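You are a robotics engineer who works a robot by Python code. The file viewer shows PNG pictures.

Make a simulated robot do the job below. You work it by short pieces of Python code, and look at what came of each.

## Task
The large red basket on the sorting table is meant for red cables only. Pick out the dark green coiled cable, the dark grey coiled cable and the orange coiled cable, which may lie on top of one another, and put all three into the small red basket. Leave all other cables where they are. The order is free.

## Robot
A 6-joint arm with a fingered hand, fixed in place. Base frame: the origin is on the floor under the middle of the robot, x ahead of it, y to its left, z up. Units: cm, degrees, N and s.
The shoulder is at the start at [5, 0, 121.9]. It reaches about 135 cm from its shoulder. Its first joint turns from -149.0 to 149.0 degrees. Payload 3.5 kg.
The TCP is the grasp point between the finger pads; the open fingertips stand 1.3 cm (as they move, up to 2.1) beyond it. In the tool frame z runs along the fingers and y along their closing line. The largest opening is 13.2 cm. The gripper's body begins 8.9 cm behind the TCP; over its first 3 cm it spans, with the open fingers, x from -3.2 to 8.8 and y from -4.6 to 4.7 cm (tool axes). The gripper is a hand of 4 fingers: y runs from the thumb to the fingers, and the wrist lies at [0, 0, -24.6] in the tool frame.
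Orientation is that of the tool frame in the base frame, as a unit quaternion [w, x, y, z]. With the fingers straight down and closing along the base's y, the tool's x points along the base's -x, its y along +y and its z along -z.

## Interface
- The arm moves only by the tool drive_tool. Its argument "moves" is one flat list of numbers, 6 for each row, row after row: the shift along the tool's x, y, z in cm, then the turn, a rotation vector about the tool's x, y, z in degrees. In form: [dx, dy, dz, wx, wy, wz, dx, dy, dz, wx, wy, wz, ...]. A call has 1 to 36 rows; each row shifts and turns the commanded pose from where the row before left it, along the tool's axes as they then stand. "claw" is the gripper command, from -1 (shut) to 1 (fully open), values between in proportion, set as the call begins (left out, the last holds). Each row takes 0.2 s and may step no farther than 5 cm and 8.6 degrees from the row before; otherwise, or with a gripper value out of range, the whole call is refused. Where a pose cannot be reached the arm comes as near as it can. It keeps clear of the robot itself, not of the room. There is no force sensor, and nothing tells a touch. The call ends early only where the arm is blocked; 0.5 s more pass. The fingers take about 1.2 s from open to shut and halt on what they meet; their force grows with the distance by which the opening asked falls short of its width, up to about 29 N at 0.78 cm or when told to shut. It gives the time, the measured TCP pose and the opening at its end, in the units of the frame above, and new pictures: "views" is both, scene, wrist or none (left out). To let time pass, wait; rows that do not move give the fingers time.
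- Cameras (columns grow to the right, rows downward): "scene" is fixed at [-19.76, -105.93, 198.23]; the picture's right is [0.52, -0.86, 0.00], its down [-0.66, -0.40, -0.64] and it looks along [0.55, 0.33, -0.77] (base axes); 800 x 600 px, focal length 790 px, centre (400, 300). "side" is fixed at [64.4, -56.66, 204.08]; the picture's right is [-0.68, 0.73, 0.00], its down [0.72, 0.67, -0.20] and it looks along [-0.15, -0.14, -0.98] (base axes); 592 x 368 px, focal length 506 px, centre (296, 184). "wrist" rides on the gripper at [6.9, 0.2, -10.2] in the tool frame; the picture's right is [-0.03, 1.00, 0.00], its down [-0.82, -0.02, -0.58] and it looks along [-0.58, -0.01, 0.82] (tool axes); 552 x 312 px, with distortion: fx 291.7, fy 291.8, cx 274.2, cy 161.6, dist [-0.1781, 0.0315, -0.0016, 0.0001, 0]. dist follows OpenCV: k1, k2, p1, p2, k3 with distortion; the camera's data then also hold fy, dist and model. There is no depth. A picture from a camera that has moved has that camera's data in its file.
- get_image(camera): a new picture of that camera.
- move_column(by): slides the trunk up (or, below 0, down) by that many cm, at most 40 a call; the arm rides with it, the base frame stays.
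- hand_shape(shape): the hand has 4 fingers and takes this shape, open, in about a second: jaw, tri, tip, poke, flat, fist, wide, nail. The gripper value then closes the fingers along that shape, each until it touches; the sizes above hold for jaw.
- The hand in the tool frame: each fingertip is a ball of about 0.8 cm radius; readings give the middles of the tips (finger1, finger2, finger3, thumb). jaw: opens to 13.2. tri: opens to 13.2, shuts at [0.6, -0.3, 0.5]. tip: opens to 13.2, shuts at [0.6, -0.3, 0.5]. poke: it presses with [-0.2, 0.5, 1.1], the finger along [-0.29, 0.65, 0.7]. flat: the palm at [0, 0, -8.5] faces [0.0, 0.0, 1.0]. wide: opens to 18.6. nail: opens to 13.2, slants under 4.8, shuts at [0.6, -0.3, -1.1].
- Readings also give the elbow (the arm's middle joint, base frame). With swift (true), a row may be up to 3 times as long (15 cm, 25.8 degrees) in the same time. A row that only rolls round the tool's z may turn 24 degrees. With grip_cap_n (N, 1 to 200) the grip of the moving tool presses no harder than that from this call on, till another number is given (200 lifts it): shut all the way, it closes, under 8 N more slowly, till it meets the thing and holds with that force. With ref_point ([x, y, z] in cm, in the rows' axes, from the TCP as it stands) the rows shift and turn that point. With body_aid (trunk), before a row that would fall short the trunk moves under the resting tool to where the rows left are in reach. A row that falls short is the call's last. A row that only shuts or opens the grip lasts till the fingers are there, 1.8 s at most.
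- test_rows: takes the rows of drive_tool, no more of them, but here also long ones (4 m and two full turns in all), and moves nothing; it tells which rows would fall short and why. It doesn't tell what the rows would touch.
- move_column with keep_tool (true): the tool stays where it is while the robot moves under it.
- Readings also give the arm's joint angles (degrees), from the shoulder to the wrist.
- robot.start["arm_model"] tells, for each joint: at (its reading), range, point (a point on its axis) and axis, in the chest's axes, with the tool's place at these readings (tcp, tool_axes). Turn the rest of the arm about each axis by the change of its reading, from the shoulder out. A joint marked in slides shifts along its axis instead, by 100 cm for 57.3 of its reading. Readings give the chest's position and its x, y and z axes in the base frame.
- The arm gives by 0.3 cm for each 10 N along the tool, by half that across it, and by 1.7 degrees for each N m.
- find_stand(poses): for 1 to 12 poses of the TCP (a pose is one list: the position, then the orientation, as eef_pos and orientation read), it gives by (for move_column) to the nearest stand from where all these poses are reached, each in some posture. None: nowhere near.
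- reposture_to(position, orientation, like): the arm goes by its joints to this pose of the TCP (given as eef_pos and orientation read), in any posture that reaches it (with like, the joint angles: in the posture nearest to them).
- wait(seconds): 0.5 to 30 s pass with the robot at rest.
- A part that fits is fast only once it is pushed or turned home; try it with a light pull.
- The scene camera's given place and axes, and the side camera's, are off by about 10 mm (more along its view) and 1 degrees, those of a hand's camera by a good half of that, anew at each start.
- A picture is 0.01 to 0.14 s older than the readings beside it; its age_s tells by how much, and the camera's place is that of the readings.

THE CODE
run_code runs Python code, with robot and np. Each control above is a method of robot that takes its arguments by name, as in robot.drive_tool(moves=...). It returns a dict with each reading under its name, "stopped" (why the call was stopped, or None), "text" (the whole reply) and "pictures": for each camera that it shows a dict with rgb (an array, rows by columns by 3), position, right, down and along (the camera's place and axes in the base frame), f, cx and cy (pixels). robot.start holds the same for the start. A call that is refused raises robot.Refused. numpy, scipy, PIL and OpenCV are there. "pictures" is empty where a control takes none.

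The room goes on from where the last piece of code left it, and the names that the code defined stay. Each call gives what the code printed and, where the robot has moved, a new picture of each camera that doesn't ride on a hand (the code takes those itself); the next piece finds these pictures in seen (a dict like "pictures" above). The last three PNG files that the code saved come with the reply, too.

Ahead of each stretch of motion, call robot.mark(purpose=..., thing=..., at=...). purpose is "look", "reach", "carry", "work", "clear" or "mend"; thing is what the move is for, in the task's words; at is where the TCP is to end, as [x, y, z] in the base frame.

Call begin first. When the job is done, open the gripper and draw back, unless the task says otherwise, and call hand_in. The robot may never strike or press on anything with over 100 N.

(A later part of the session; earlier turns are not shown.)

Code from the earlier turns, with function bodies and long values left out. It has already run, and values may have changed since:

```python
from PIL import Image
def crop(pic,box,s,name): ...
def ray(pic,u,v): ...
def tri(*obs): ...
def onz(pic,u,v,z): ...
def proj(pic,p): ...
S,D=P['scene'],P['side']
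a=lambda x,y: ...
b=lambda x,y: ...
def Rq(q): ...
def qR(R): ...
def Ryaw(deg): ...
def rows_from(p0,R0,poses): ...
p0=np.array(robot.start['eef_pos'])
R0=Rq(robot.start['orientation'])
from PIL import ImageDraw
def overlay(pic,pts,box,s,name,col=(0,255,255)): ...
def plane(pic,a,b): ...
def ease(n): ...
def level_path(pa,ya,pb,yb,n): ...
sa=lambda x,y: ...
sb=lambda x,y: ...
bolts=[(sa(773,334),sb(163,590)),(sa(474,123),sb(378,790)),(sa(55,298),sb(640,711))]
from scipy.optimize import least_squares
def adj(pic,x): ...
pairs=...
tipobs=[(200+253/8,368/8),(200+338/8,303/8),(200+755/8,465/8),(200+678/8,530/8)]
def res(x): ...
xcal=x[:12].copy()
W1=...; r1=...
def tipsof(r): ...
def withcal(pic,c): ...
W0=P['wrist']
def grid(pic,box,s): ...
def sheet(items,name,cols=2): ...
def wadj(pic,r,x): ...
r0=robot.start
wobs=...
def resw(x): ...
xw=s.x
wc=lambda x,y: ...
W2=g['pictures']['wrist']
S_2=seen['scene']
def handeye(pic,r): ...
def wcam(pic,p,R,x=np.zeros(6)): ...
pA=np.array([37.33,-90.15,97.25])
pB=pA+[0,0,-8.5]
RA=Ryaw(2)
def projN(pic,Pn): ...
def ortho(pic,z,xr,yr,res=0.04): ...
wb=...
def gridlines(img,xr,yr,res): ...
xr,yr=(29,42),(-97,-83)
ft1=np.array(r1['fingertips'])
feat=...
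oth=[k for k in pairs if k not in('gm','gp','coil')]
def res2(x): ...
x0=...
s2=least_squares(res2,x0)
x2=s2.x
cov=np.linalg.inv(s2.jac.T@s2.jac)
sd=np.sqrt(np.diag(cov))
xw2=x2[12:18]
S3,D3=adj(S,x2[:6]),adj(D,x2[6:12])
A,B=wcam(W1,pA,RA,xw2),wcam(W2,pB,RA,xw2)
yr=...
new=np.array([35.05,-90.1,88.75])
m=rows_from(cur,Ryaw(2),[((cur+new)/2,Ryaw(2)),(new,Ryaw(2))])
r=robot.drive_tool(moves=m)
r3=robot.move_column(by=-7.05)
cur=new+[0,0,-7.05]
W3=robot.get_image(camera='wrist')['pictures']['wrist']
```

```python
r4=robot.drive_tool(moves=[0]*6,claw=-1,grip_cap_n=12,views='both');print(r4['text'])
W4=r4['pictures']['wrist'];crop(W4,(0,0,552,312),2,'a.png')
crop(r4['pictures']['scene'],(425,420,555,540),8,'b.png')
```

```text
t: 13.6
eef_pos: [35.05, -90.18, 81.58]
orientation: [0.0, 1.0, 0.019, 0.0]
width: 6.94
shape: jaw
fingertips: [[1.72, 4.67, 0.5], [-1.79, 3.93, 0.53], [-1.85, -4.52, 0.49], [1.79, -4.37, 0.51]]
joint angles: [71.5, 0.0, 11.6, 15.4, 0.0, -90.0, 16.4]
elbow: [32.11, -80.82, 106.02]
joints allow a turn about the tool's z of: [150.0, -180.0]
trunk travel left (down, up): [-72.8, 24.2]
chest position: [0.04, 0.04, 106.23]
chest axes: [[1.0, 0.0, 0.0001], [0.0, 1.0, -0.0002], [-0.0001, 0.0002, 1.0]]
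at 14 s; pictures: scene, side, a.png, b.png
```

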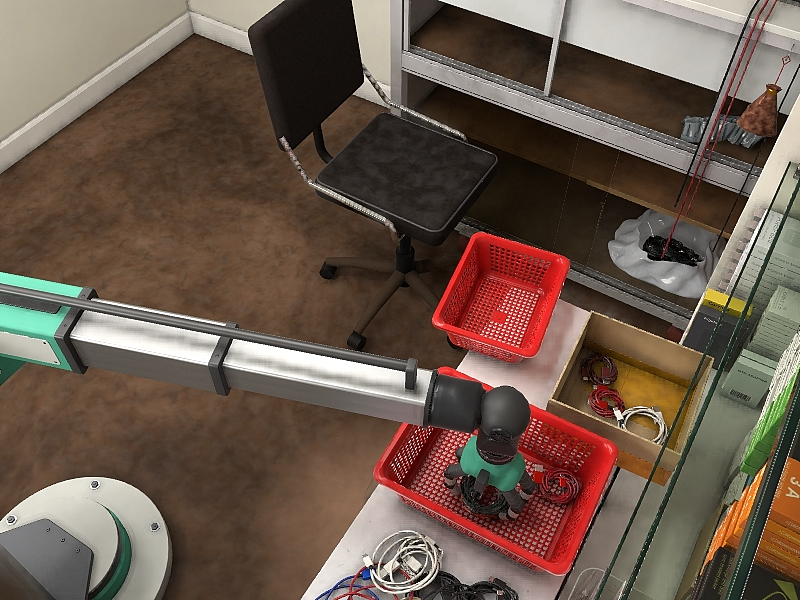

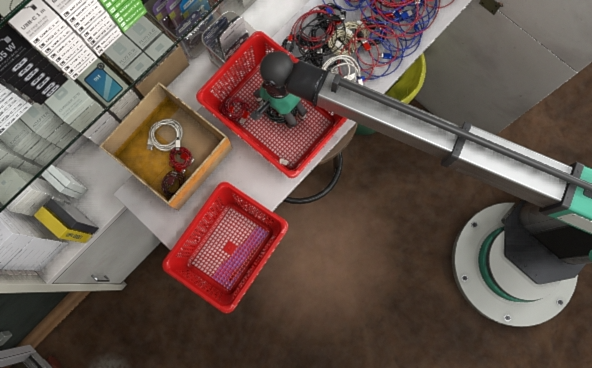

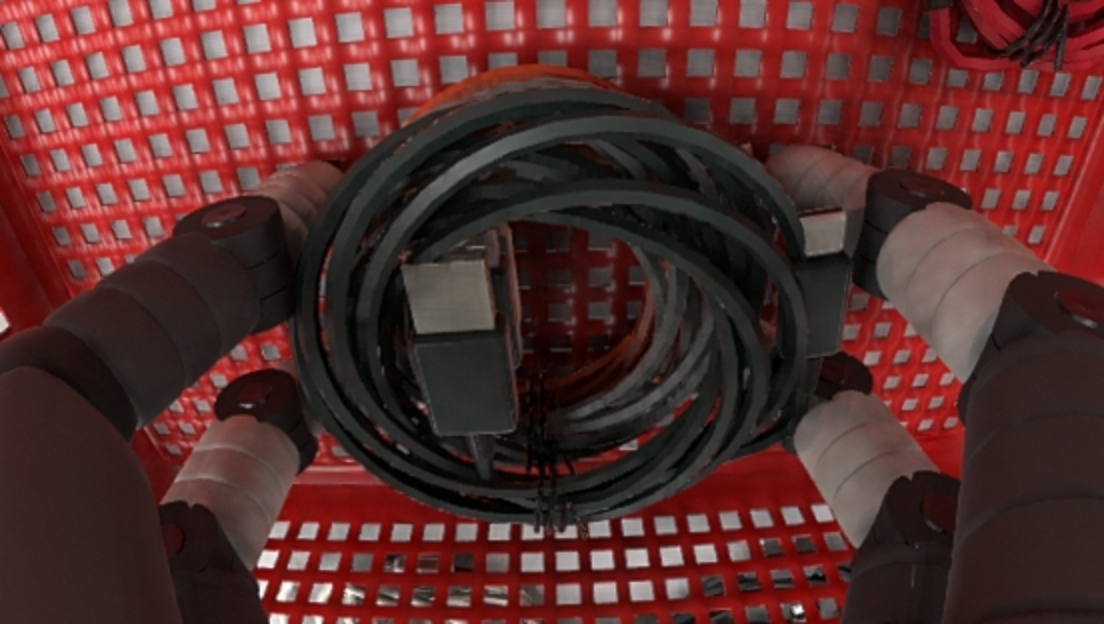

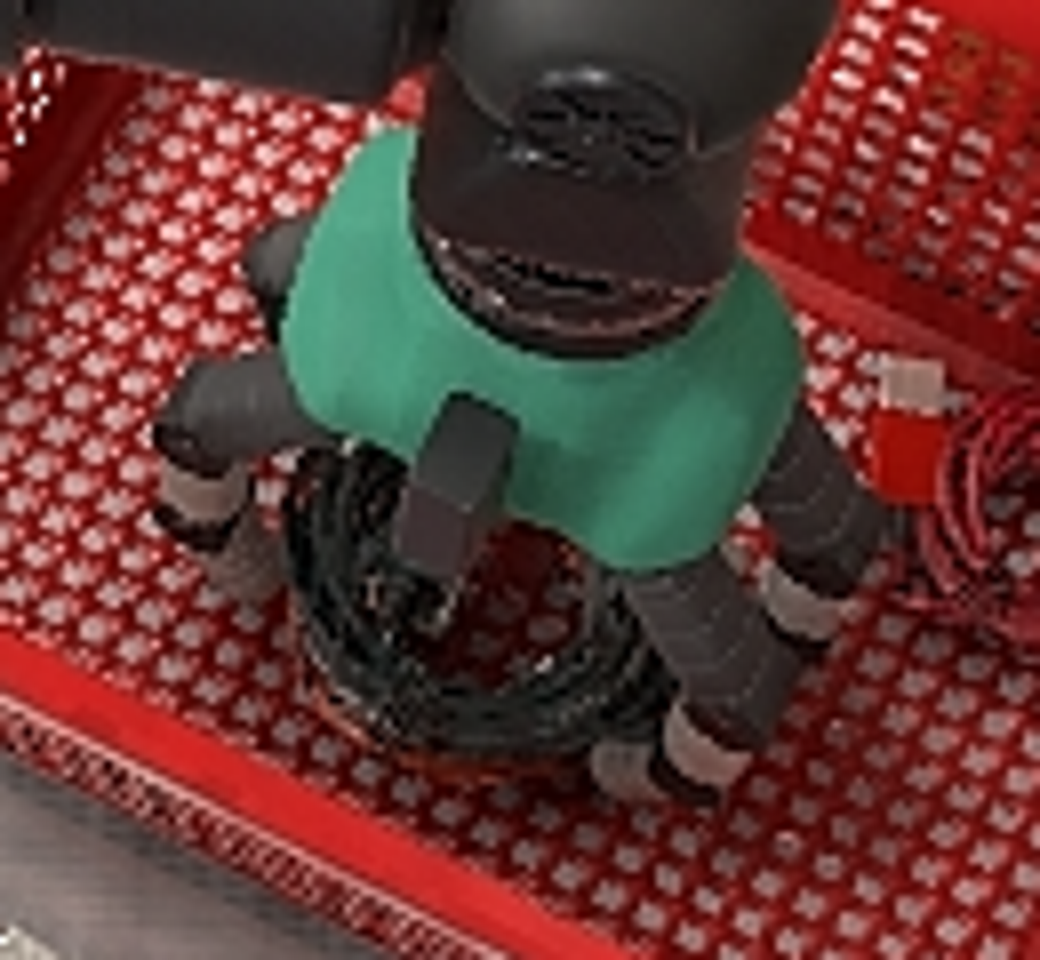

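```python
robot.mark(purpose='carry',thing='dark green, dark grey and orange coiled cables to the small red basket',at=[69.3,-76.0,82.0])
r5=robot.move_column(by=12.5);print(r5['text'])
cur=np.array([35.05,-90.1,r5['eef_pos'][2]])
W5=robot.get_image(camera='wrist')['pictures']['wrist'];crop(W5,(0,0,552,312),2,'a.png')
crop(robot.get_image(camera='scene')['pictures']['scene'],(435,400,565,530),8,'b.png')
```

```text
t: 15.3
eef_pos: [35.08, -90.14, 94.34]
orientation: [-0.002, 1.0, 0.018, 0.001]
width: 3.76
shape: jaw
fingertips: [[1.8, 2.24, 0.35], [-1.74, 1.54, 0.23], [-1.8, -2.62, 0.37], [1.92, -2.5, 0.36]]
joint angles: [71.5, 0.0, 11.6, 15.4, 0.1, -90.2, 16.4]
elbow: [31.99, -80.5, 119.04]
trunk travel left (down, up): [-85.3, 11.7]
chest position: [-0.05, 0.06, 119.05]
chest axes: [[1.0, 0.0, 0.0], [0.0, 1.0, -0.0001], [0.0, 0.0001, 1.0]]
at 16 s; pictures: scene, side, a.png, b.png
```

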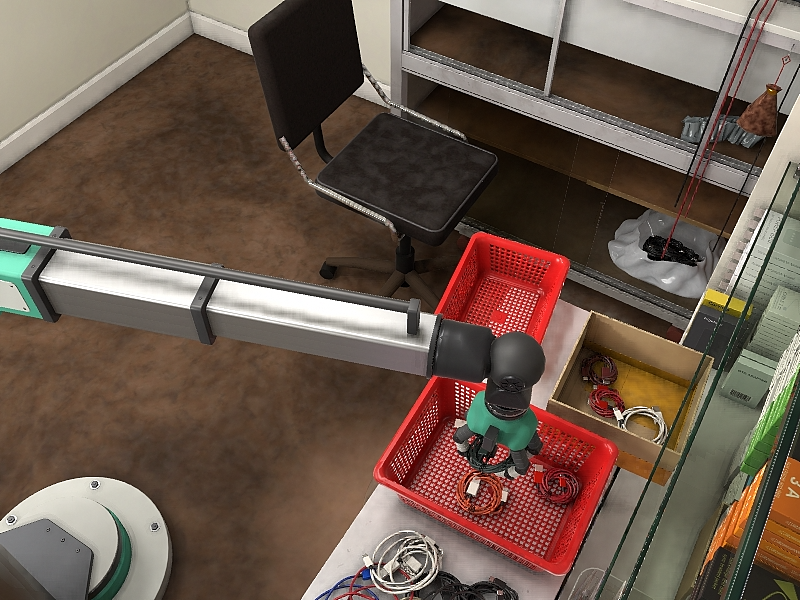

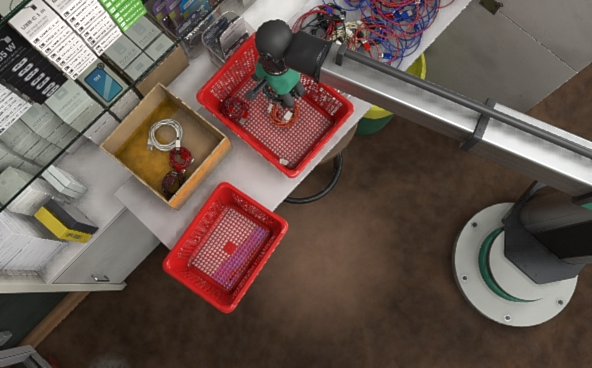

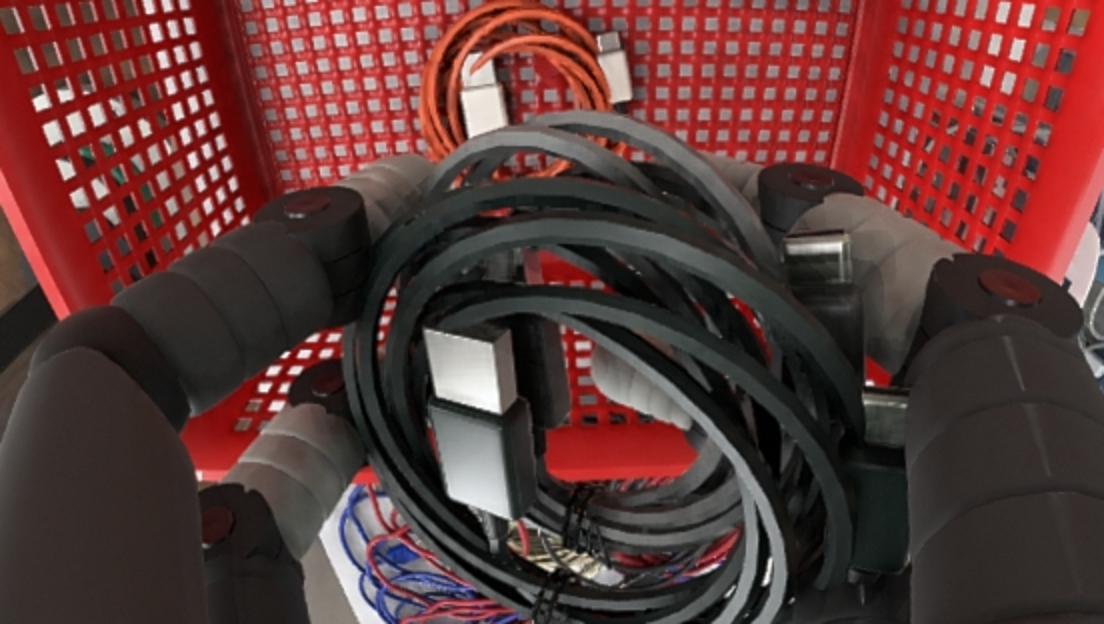

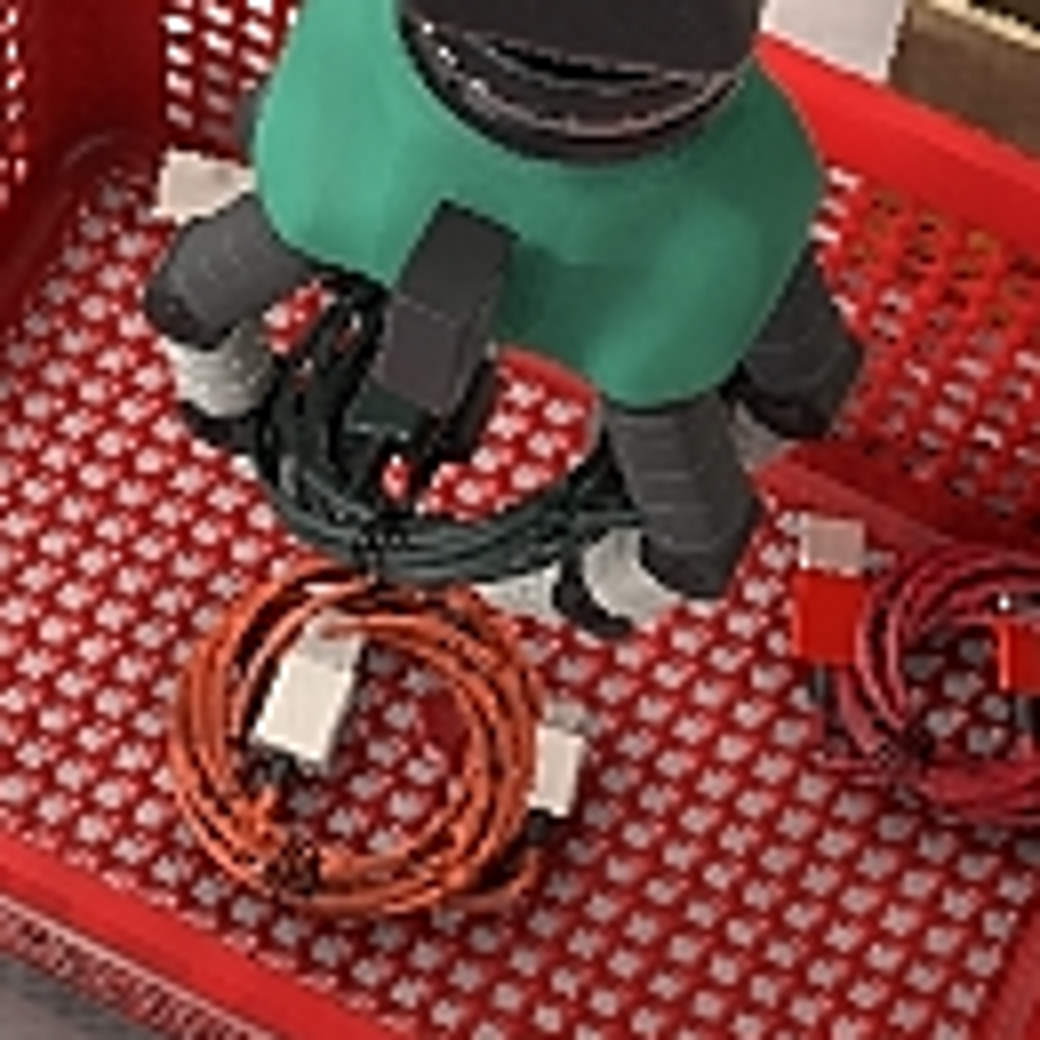

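```python
g=robot.get_image(camera='wrist');W6=g['pictures']['wrist'];print(g['text'])
im=np.clip(255*(W6['rgb']/255.)**0.6,0,255).astype('u1');crop({'rgb':im},(0,0,552,312),2,'a.png')
print(np.abs(W6['rgb'].astype(int)-W5['rgb']).mean())
crop(robot.get_image(camera='side')['pictures']['side'],(235,55,325,140),10,'b.png')
# small basket measurements
Sf=withcal(S,S3);Df=withcal(D,D3)
xr,yr=(54,86),(-90,-60)
sheet([gridlines(ortho(c,z,xr,yr,0.055),xr,yr,0.055) for c,z in((Sf,80.25),(Df,80.25),(Sf,88),(Df,88))],'c.png')
```

```text
taken
0.8194037997027127
at 16 s; pictures: a.png, b.png, c.png
```

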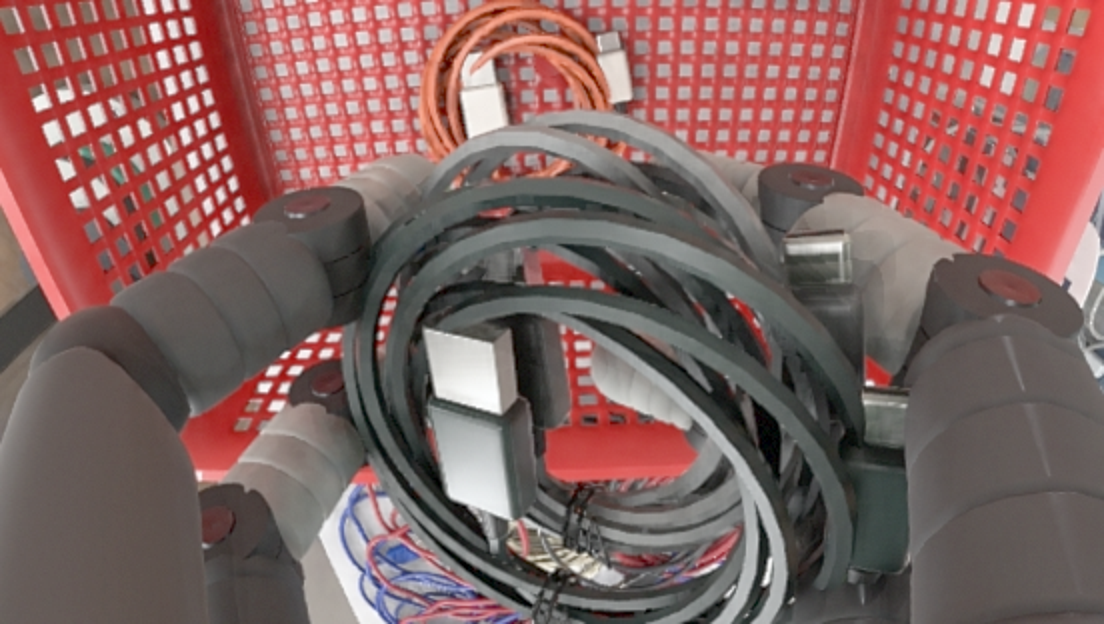

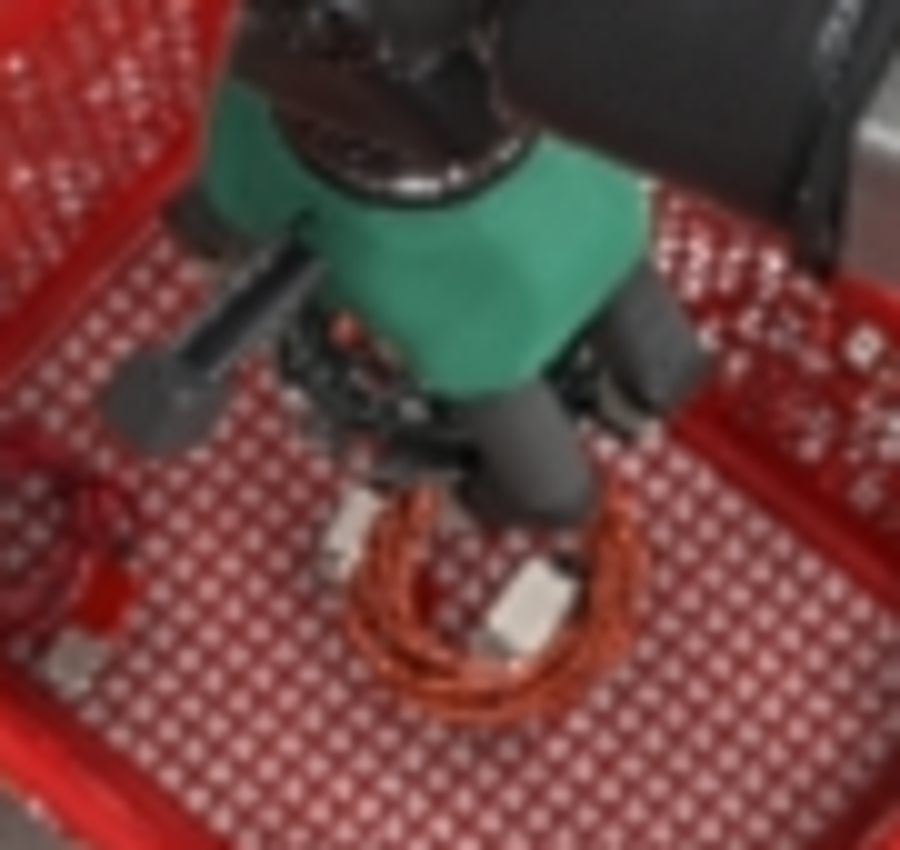

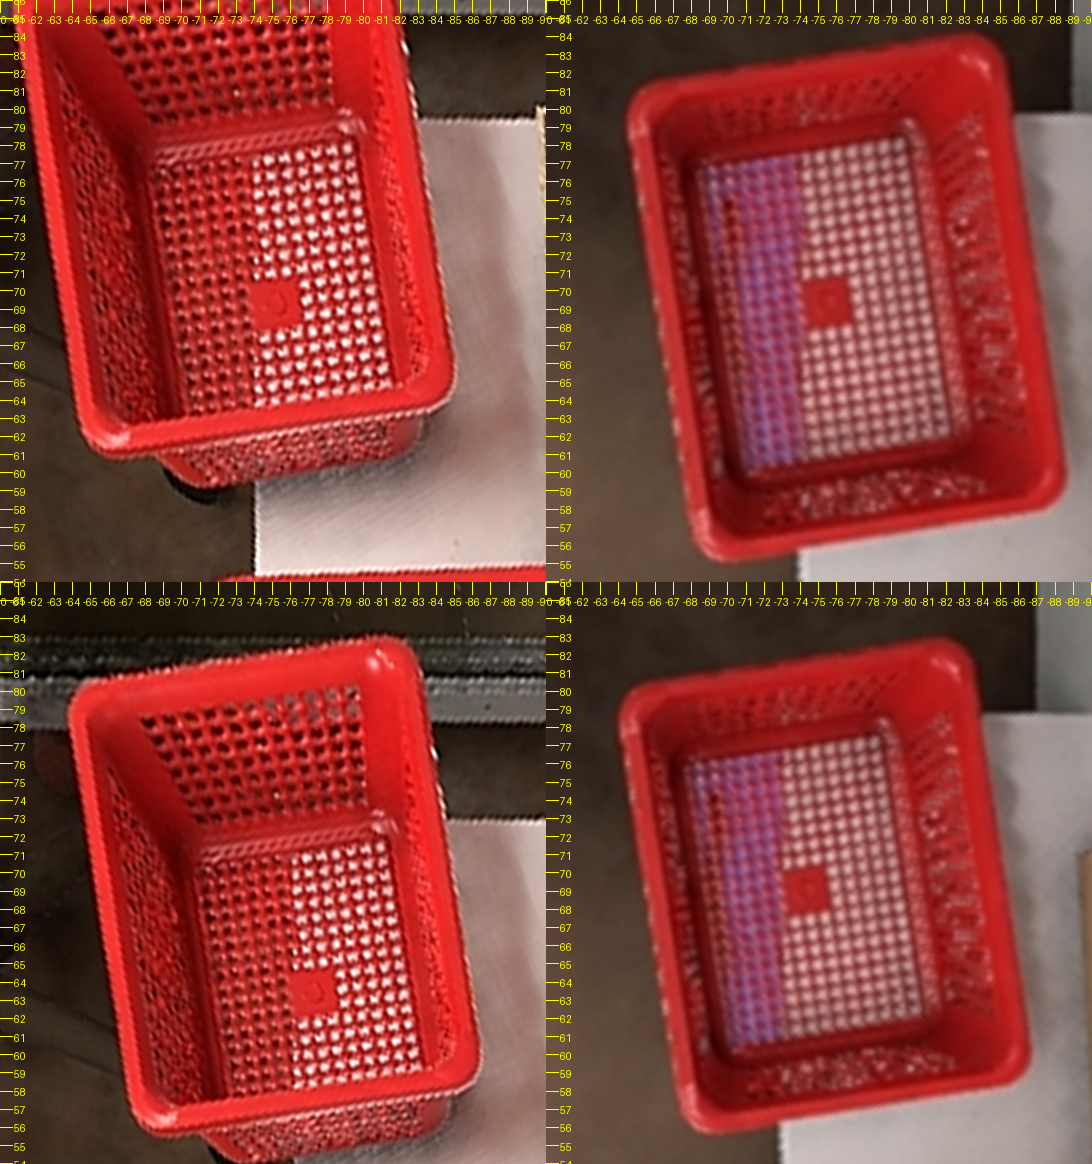

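```python
def ease2(n,k=5):
    v=np.minimum(np.minimum(np.arange(1,n+1),np.arange(n,0,-1)),k).astype(float)
    return np.cumsum(v)/v.sum()
def level_path2(pa,ya,pb,yb,n,k=5):
    return [(np.array(pa)+(np.array(pb)-np.array(pa))*s,Ryaw(ya+(yb-ya)*s)) for s in ease2(n,k)]
new=np.array([69.2,-76.4,cur[2]])
m=rows_from(cur,Ryaw(2),level_path2(cur,2,new,98.5,20))
t=robot.test_rows(moves=m)['text'];print(t)
if t.startswith('every'):
    robot.mark(purpose='carry',thing='dark green and dark grey coiled cables to the small red basket',at=[69.2,-76.4,82.0])
    r7=robot.drive_tool(moves=m,views='both');print(r7['text']);cur=new;curyaw=98.5
    W7=r7['pictures']['wrist'];crop(W7,(0,0,552,312),2,'a.png')
    crop(r7['pictures']['scene'],(410,190,610,390),5,'b.png')
```

```text
every row is in reach
fingertips at the last pose, as now bent (base frame): [[71.3, -74.3, 93.9], [71.0, -78.0, 94.0], [66.9, -78.6, 93.8], [66.5, -74.9, 93.8]]
t: 19.8
eef_pos: [69.25, -76.5, 94.18]
orientation: [-0.001, 0.653, 0.757, -0.002]
width: 3.79
shape: jaw
fingertips: [[1.8, 2.24, 0.35], [-1.74, 1.54, 0.23], [-1.8, -2.62, 0.37], [1.77, -2.48, 0.43]]
joint angles: [49.9, 0.0, 13.1, 16.6, -0.2, -90.0, -58.5]
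elbow: [62.77, -68.87, 118.69]
joints allow a turn about the tool's z of: [230.0, -110.0]
trunk travel left (down, up): [-85.3, 11.7]
chest position: [0.0, -0.02, 118.86]
chest axes: [[1.0, 0.0, 0.0], [0.0, 1.0, 0.0], [0.0, 0.0, 1.0]]
at 20 s; pictures: scene, side, a.png, b.png
```

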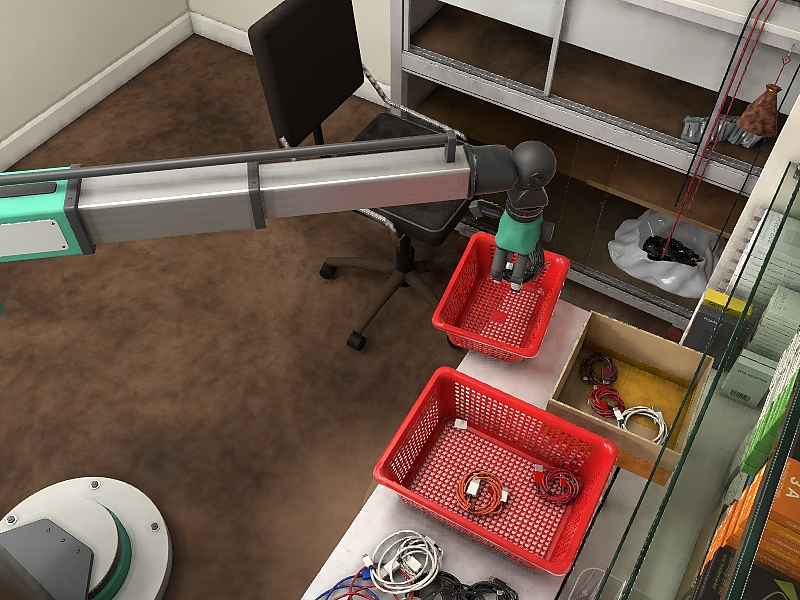

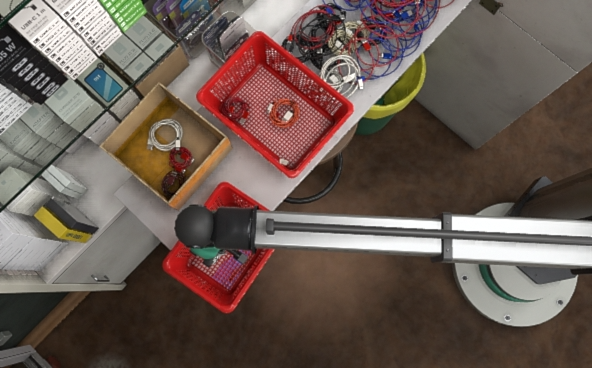

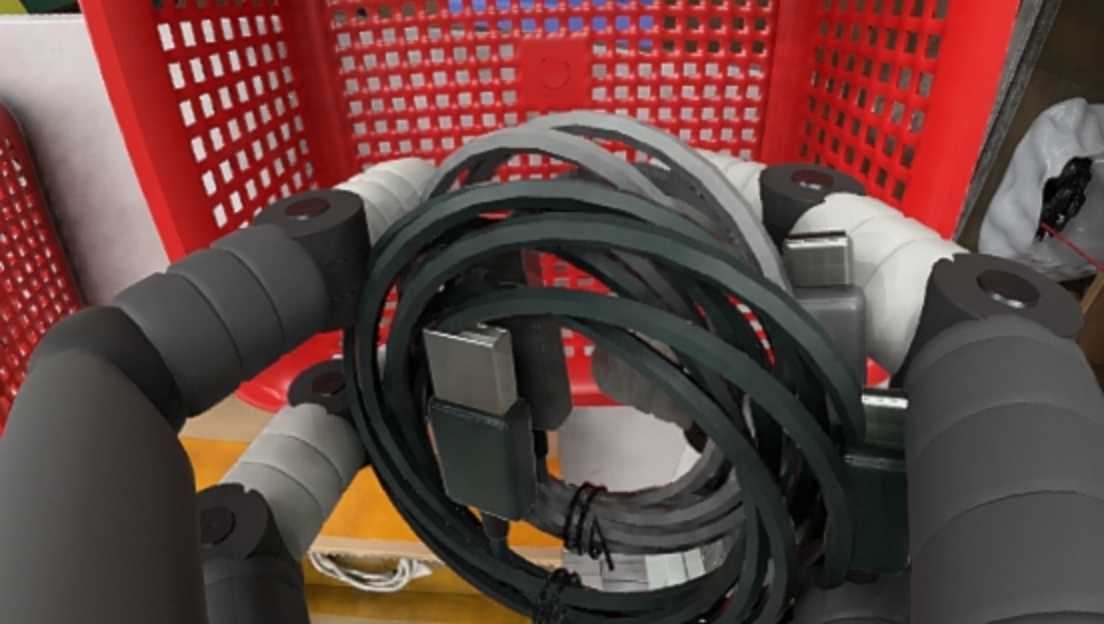

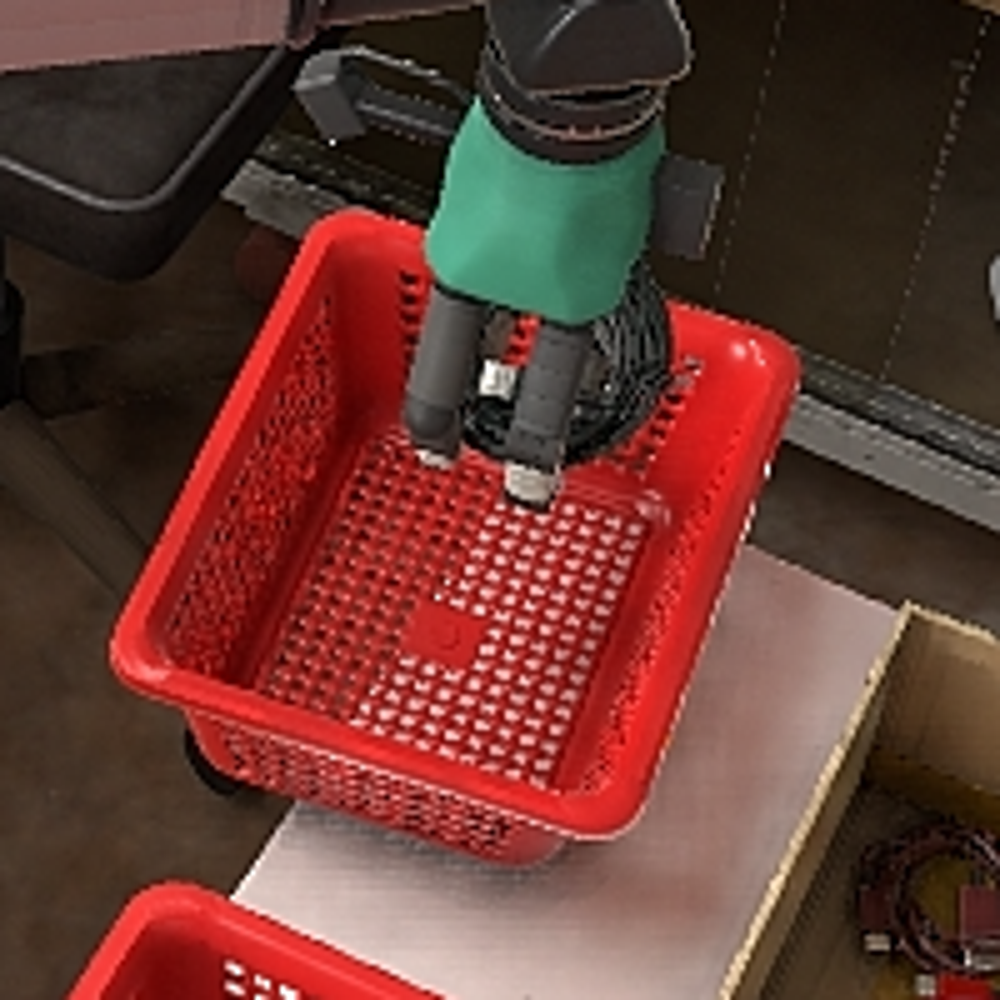

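```python
C=wcam(W7,[69.22,-76.43,94.22],Ryaw(98.5),xw2)
print(tri((C,553/2-.5,72/2-.5),(S3,410+447/5,190+635/5)),onz(C,553/2-.5,72/2-.5,80.25))
Sx=withcal(r7['pictures']['scene'],S3)
print('tie',tri((C,555/2,597/2),(Sx,410+665/5,190+385/5)))
print('usb',tri((C,468/2,375/2),(Sx,410+497/5,190+377/5)))
for p in[(330,60),(775,60),(350,160),(765,150)]: print(onz(C,p[0]/2,p[1]/2,80.25))
print('rim',[onz(C,p[0]/2,p[1]/2,88) for p in[(590,405),(260,405),(95,20),(1018,20)]])
```

```text
(array([ 69.37, -75.26,  80.11]), [0.08, 0.08]) [ 69.32 -75.17  80.25]
tie (array([ 69.83, -81.4 ,  97.61]), [0.01, 0.01])
usb (array([ 67.83, -76.2 ,  96.97]), [0.13, 0.13])
[ 60.7  -75.47  80.25]
[ 77.92 -73.48  80.25]
[ 61.34 -79.54  80.25]
[ 78.57 -77.13  80.25]
rim [array([ 71.75, -84.97,  88.  ]), array([ 59.4 , -86.46,  88.  ]), array([ 56.46, -72.91,  88.  ]), array([ 81.63, -69.92,  88.  ])]
at 20 s; pictures: none, as the robot has not moved
```

```python
r8=robot.move_column(by=-12.2);print(r8['eef_pos'],r8['width'],r8['stopped'])
if r8['stopped'] is None and abs(r8['width']-3.8)<0.6:
    robot.mark(purpose='clear',thing='dark green and dark grey coiled cables',at=[69.2,-76.4,94.0])
    for w in (5.8,7.6,10.2):
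        r9=robot.drive_tool(moves=[0]*6,claw=w/6.6-1);print(r9['t'],r9['width'],r9['eef_pos'])
W9=robot.get_image(camera='wrist')['pictures']['wrist'];crop(W9,(0,0,552,312),2,'a.png')
crop(robot.get_image(camera='scene')['pictures']['scene'],(410,190,610,390),5,'b.png')
```

```text
[69.11, -76.56, 82.17] 3.87 None
23.3 5.34 [69.1, -76.55, 82.18]
24.2 7.55 [69.11, -76.55, 82.18]
25.2 9.94 [69.1, -76.55, 82.18]
at 25 s; pictures: scene, side, a.png, b.png
```

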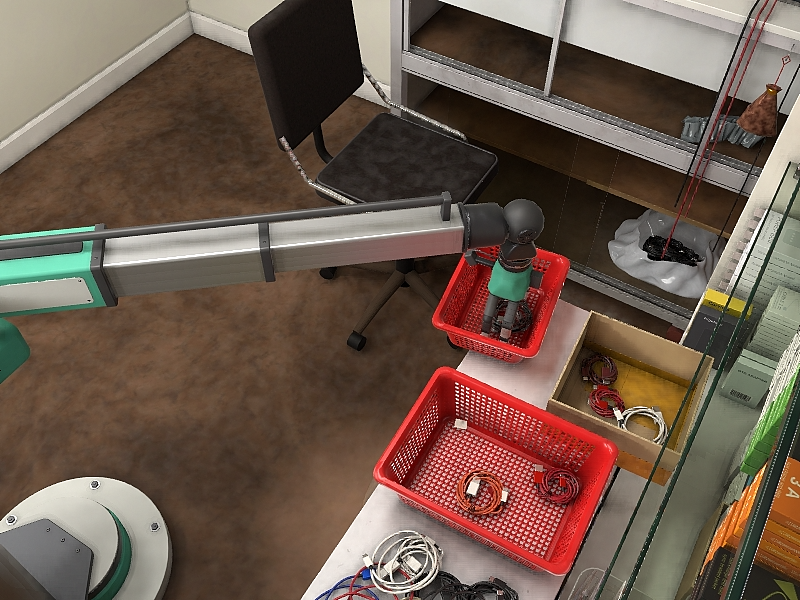

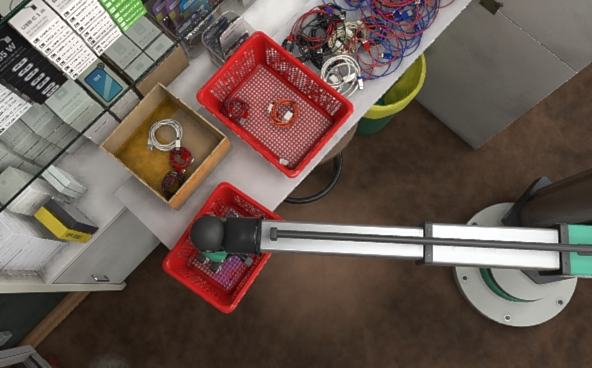

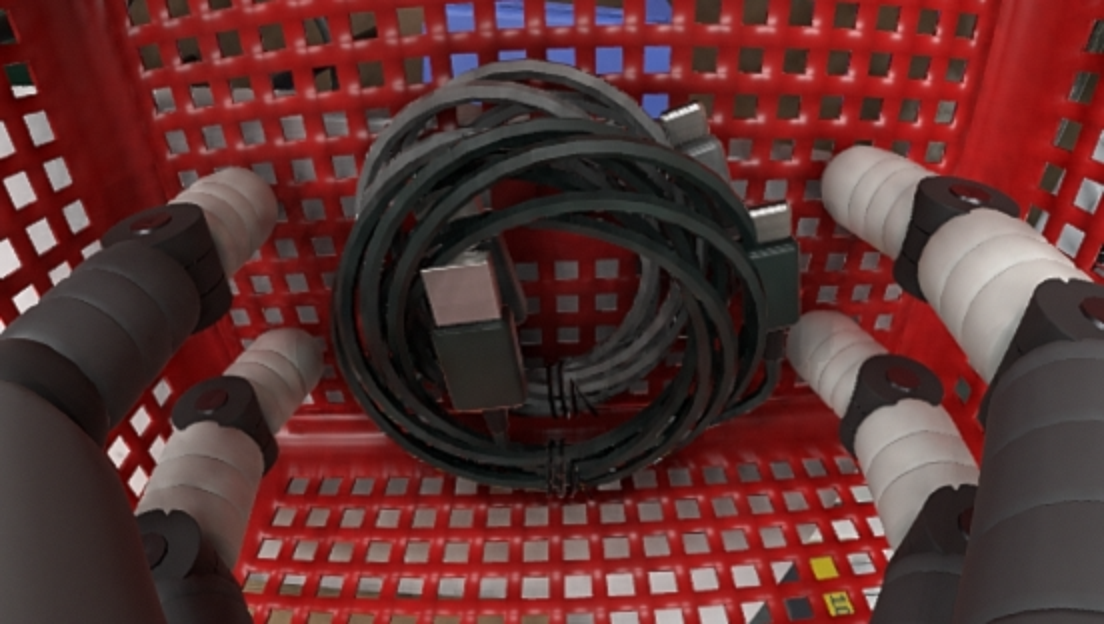

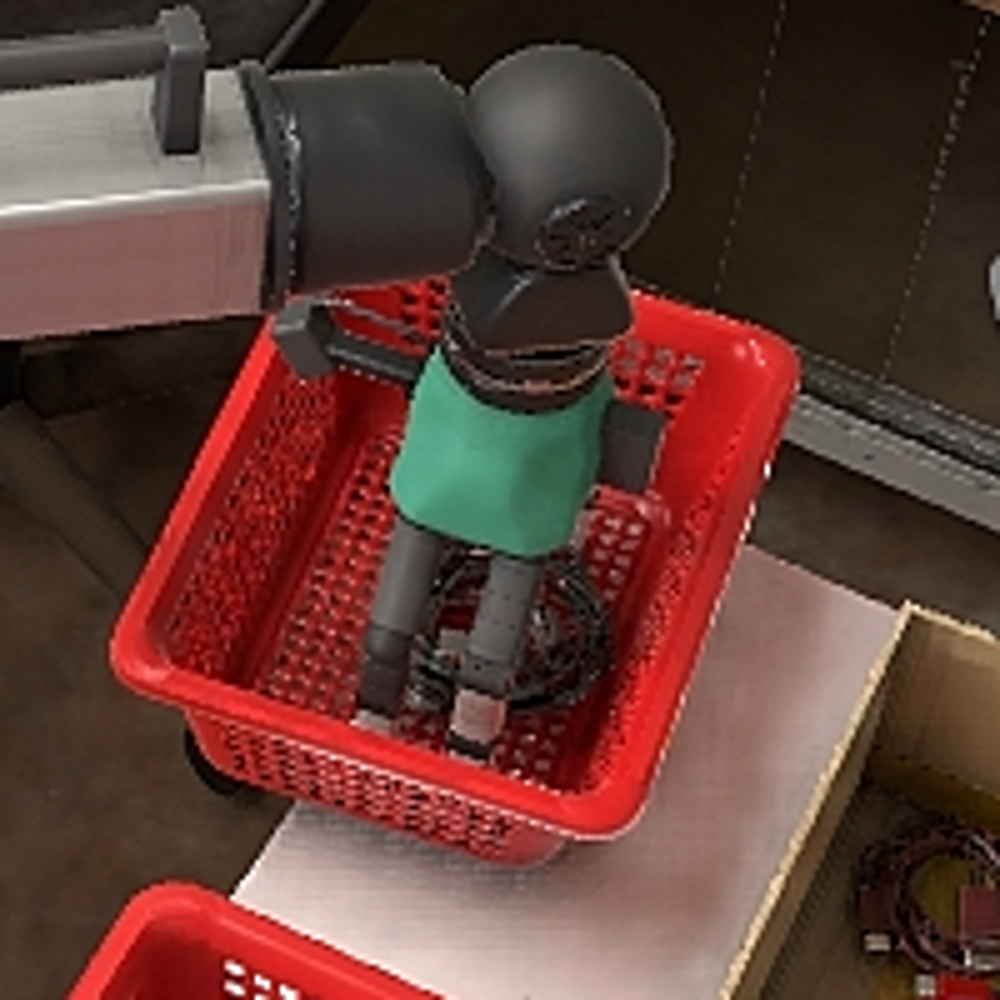

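```python
C5=wcam(W5,[35.06,-90.13,94.25],Ryaw(2),xw2)
Sx=withcal(seen['scene'],S3);Dx=withcal(seen['side'],D3)
xr,yr=(28,41),(-96,-82)
sheet([gridlines(ortho(c,z,xr,yr,0.025),xr,yr,0.025) for c,z in((C5,80.9),(Sx,80.9),(Dx,80.9))],'a.png')
```

```text
at 25 s; pictures: a.png
```

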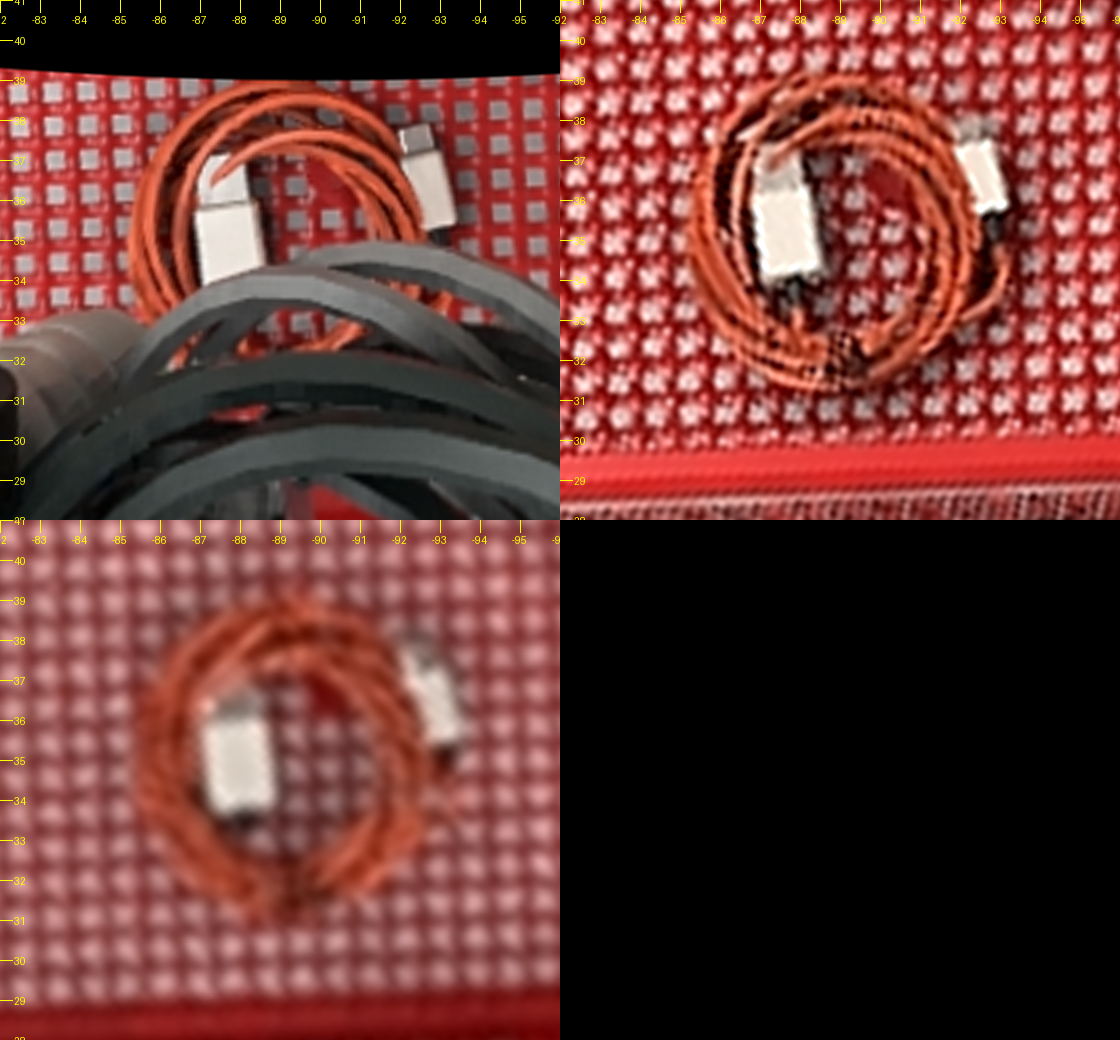

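```python
robot.mark(purpose='clear',thing='dark green and dark grey coiled cables',at=[69.2,-76.4,93.2])
r10=robot.move_column(by=11);print(r10['eef_pos'],r10['stopped'])
W10=robot.get_image(camera='wrist')['pictures']['wrist'];crop(W10,(0,0,552,312),2,'a.png')
S10=robot.get_image(camera='scene')['pictures']['scene'];crop(S10,(410,190,610,390),5,'b.png')
```

```text
[69.02, -76.47, 93.02] None
at 27 s; pictures: scene, side, a.png, b.png
```

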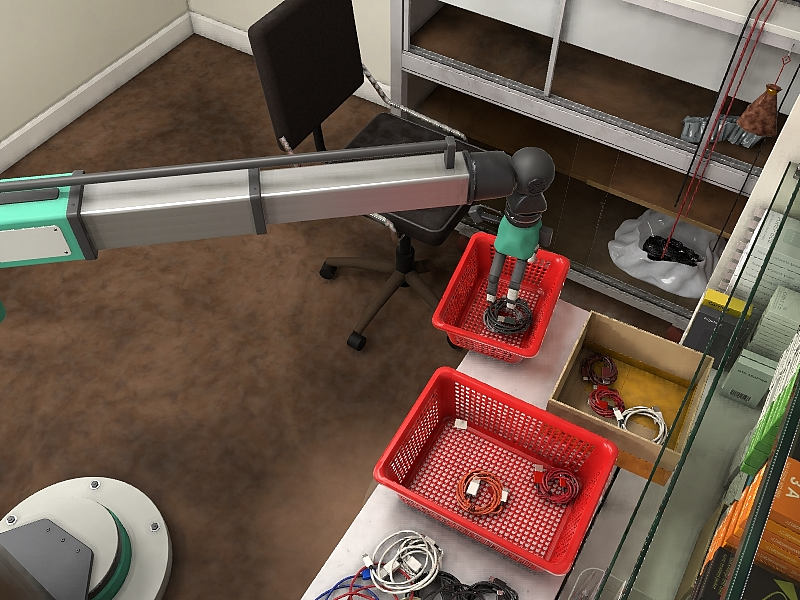

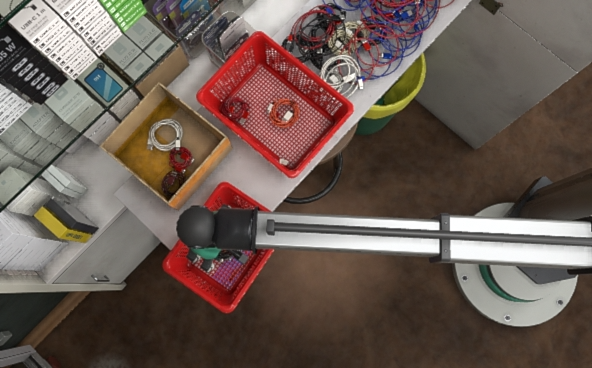

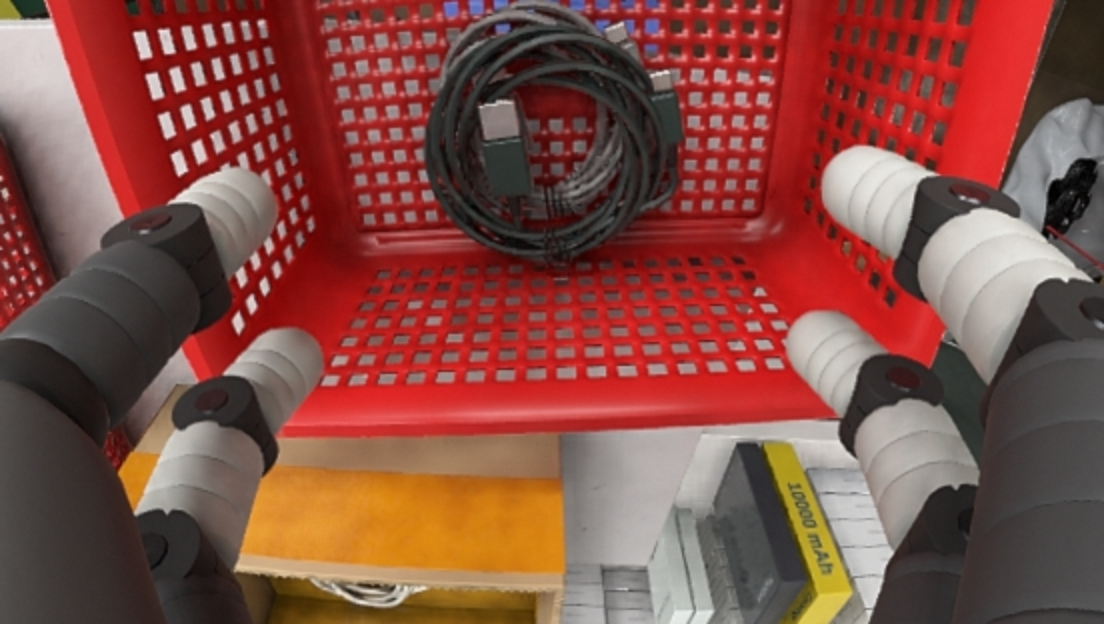

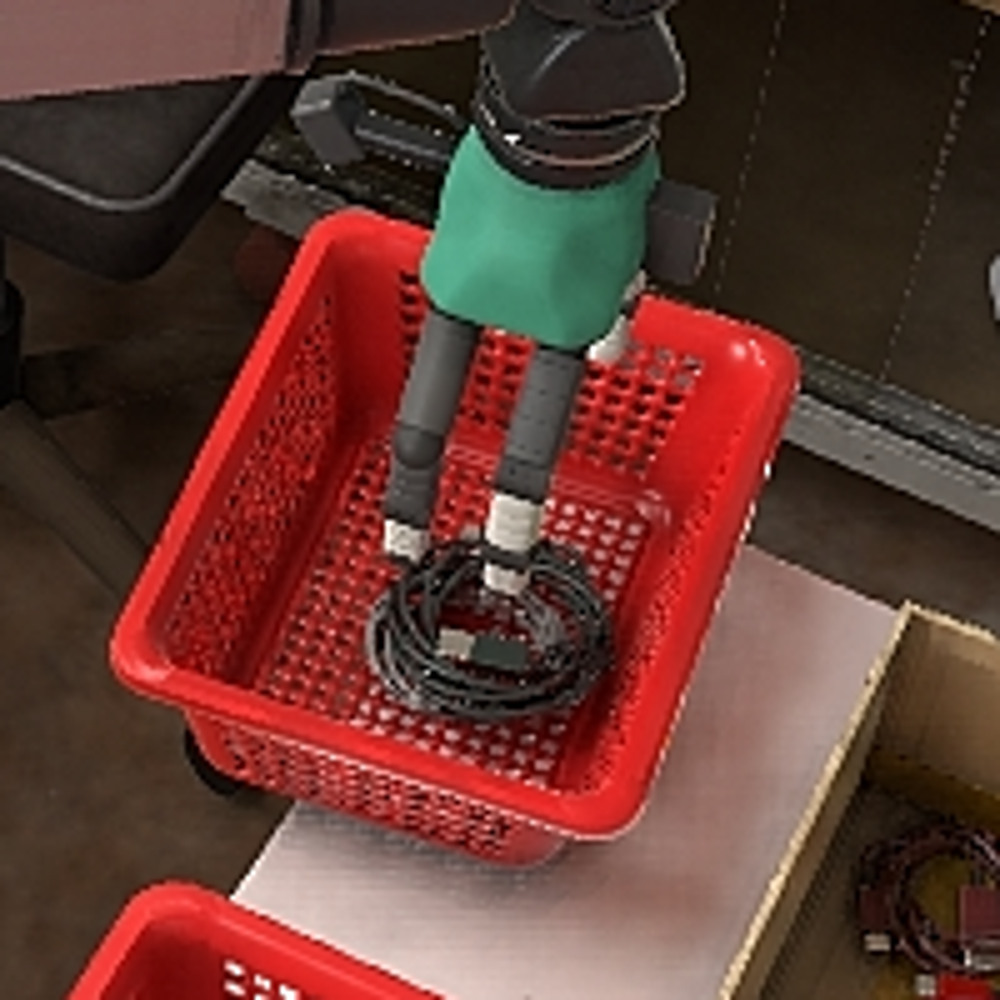

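```python
robot.mark(purpose='reach',thing='orange coiled cable',at=[35.1,-89.2,81.6])
cur=np.array([69.2,-76.4,93.1]);new=np.array([35.1,-89.15,93.1])
m=rows_from(cur,Ryaw(98.5),level_path2(cur,98.5,new,6,16,3))
t=robot.test_rows(moves=m)['text'];print(t)
if t.startswith('every'):
    r11=robot.drive_tool(moves=m,views='wrist');print(r11['text']);cur=new;curyaw=6
    W11=r11['pictures']['wrist'];crop(W11,(0,0,552,312),2,'a.png')
    C=wcam(W11,cur,Ryaw(6),xw2)
    xr,yr=(28,42),(-97,-81)
    im=gridlines(ortho(C,80.9,xr,yr,0.02),xr,yr,0.02);d=ImageDraw.Draw(im)
    for tp in tipsof(r11):
        u,v=(yr[1]-tp[1])/0.02,(xr[1]-tp[0])/0.02;d.ellipse([u-42,v-42,u+42,v+42],outline='cyan')
    im.save('b.png')
```

```text
every row is in reach
fingertips at the last pose, as now bent (base frame): [[37.5, -95.0, 92.5], [33.9, -95.3, 92.5], [32.7, -83.6, 92.5], [36.2, -83.2, 92.5]]
t: 30.6
eef_pos: [34.94, -89.12, 93.02]
orientation: [-0.002, 0.999, 0.053, -0.001]
width: 9.94
shape: jaw
fingertips: [[1.84, 5.87, 0.51], [-1.81, 5.9, 0.55], [-1.81, -5.96, 0.48], [1.75, -5.93, 0.55]]
joint angles: [71.5, 0.0, 11.7, 14.8, 0.1, -90.3, 12.4]
elbow: [31.6, -79.97, 117.5]
joints allow a turn about the tool's z of: [160.0, -180.0]
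trunk travel left (down, up): [-84.1, 12.9]
chest position: [0.0, -0.04, 117.6]
chest axes: [[1.0, 0.0, -0.0001], [0.0, 1.0, 0.0], [0.0001, 0.0, 1.0]]
at 31 s; pictures: scene, side, a.png, b.png
```

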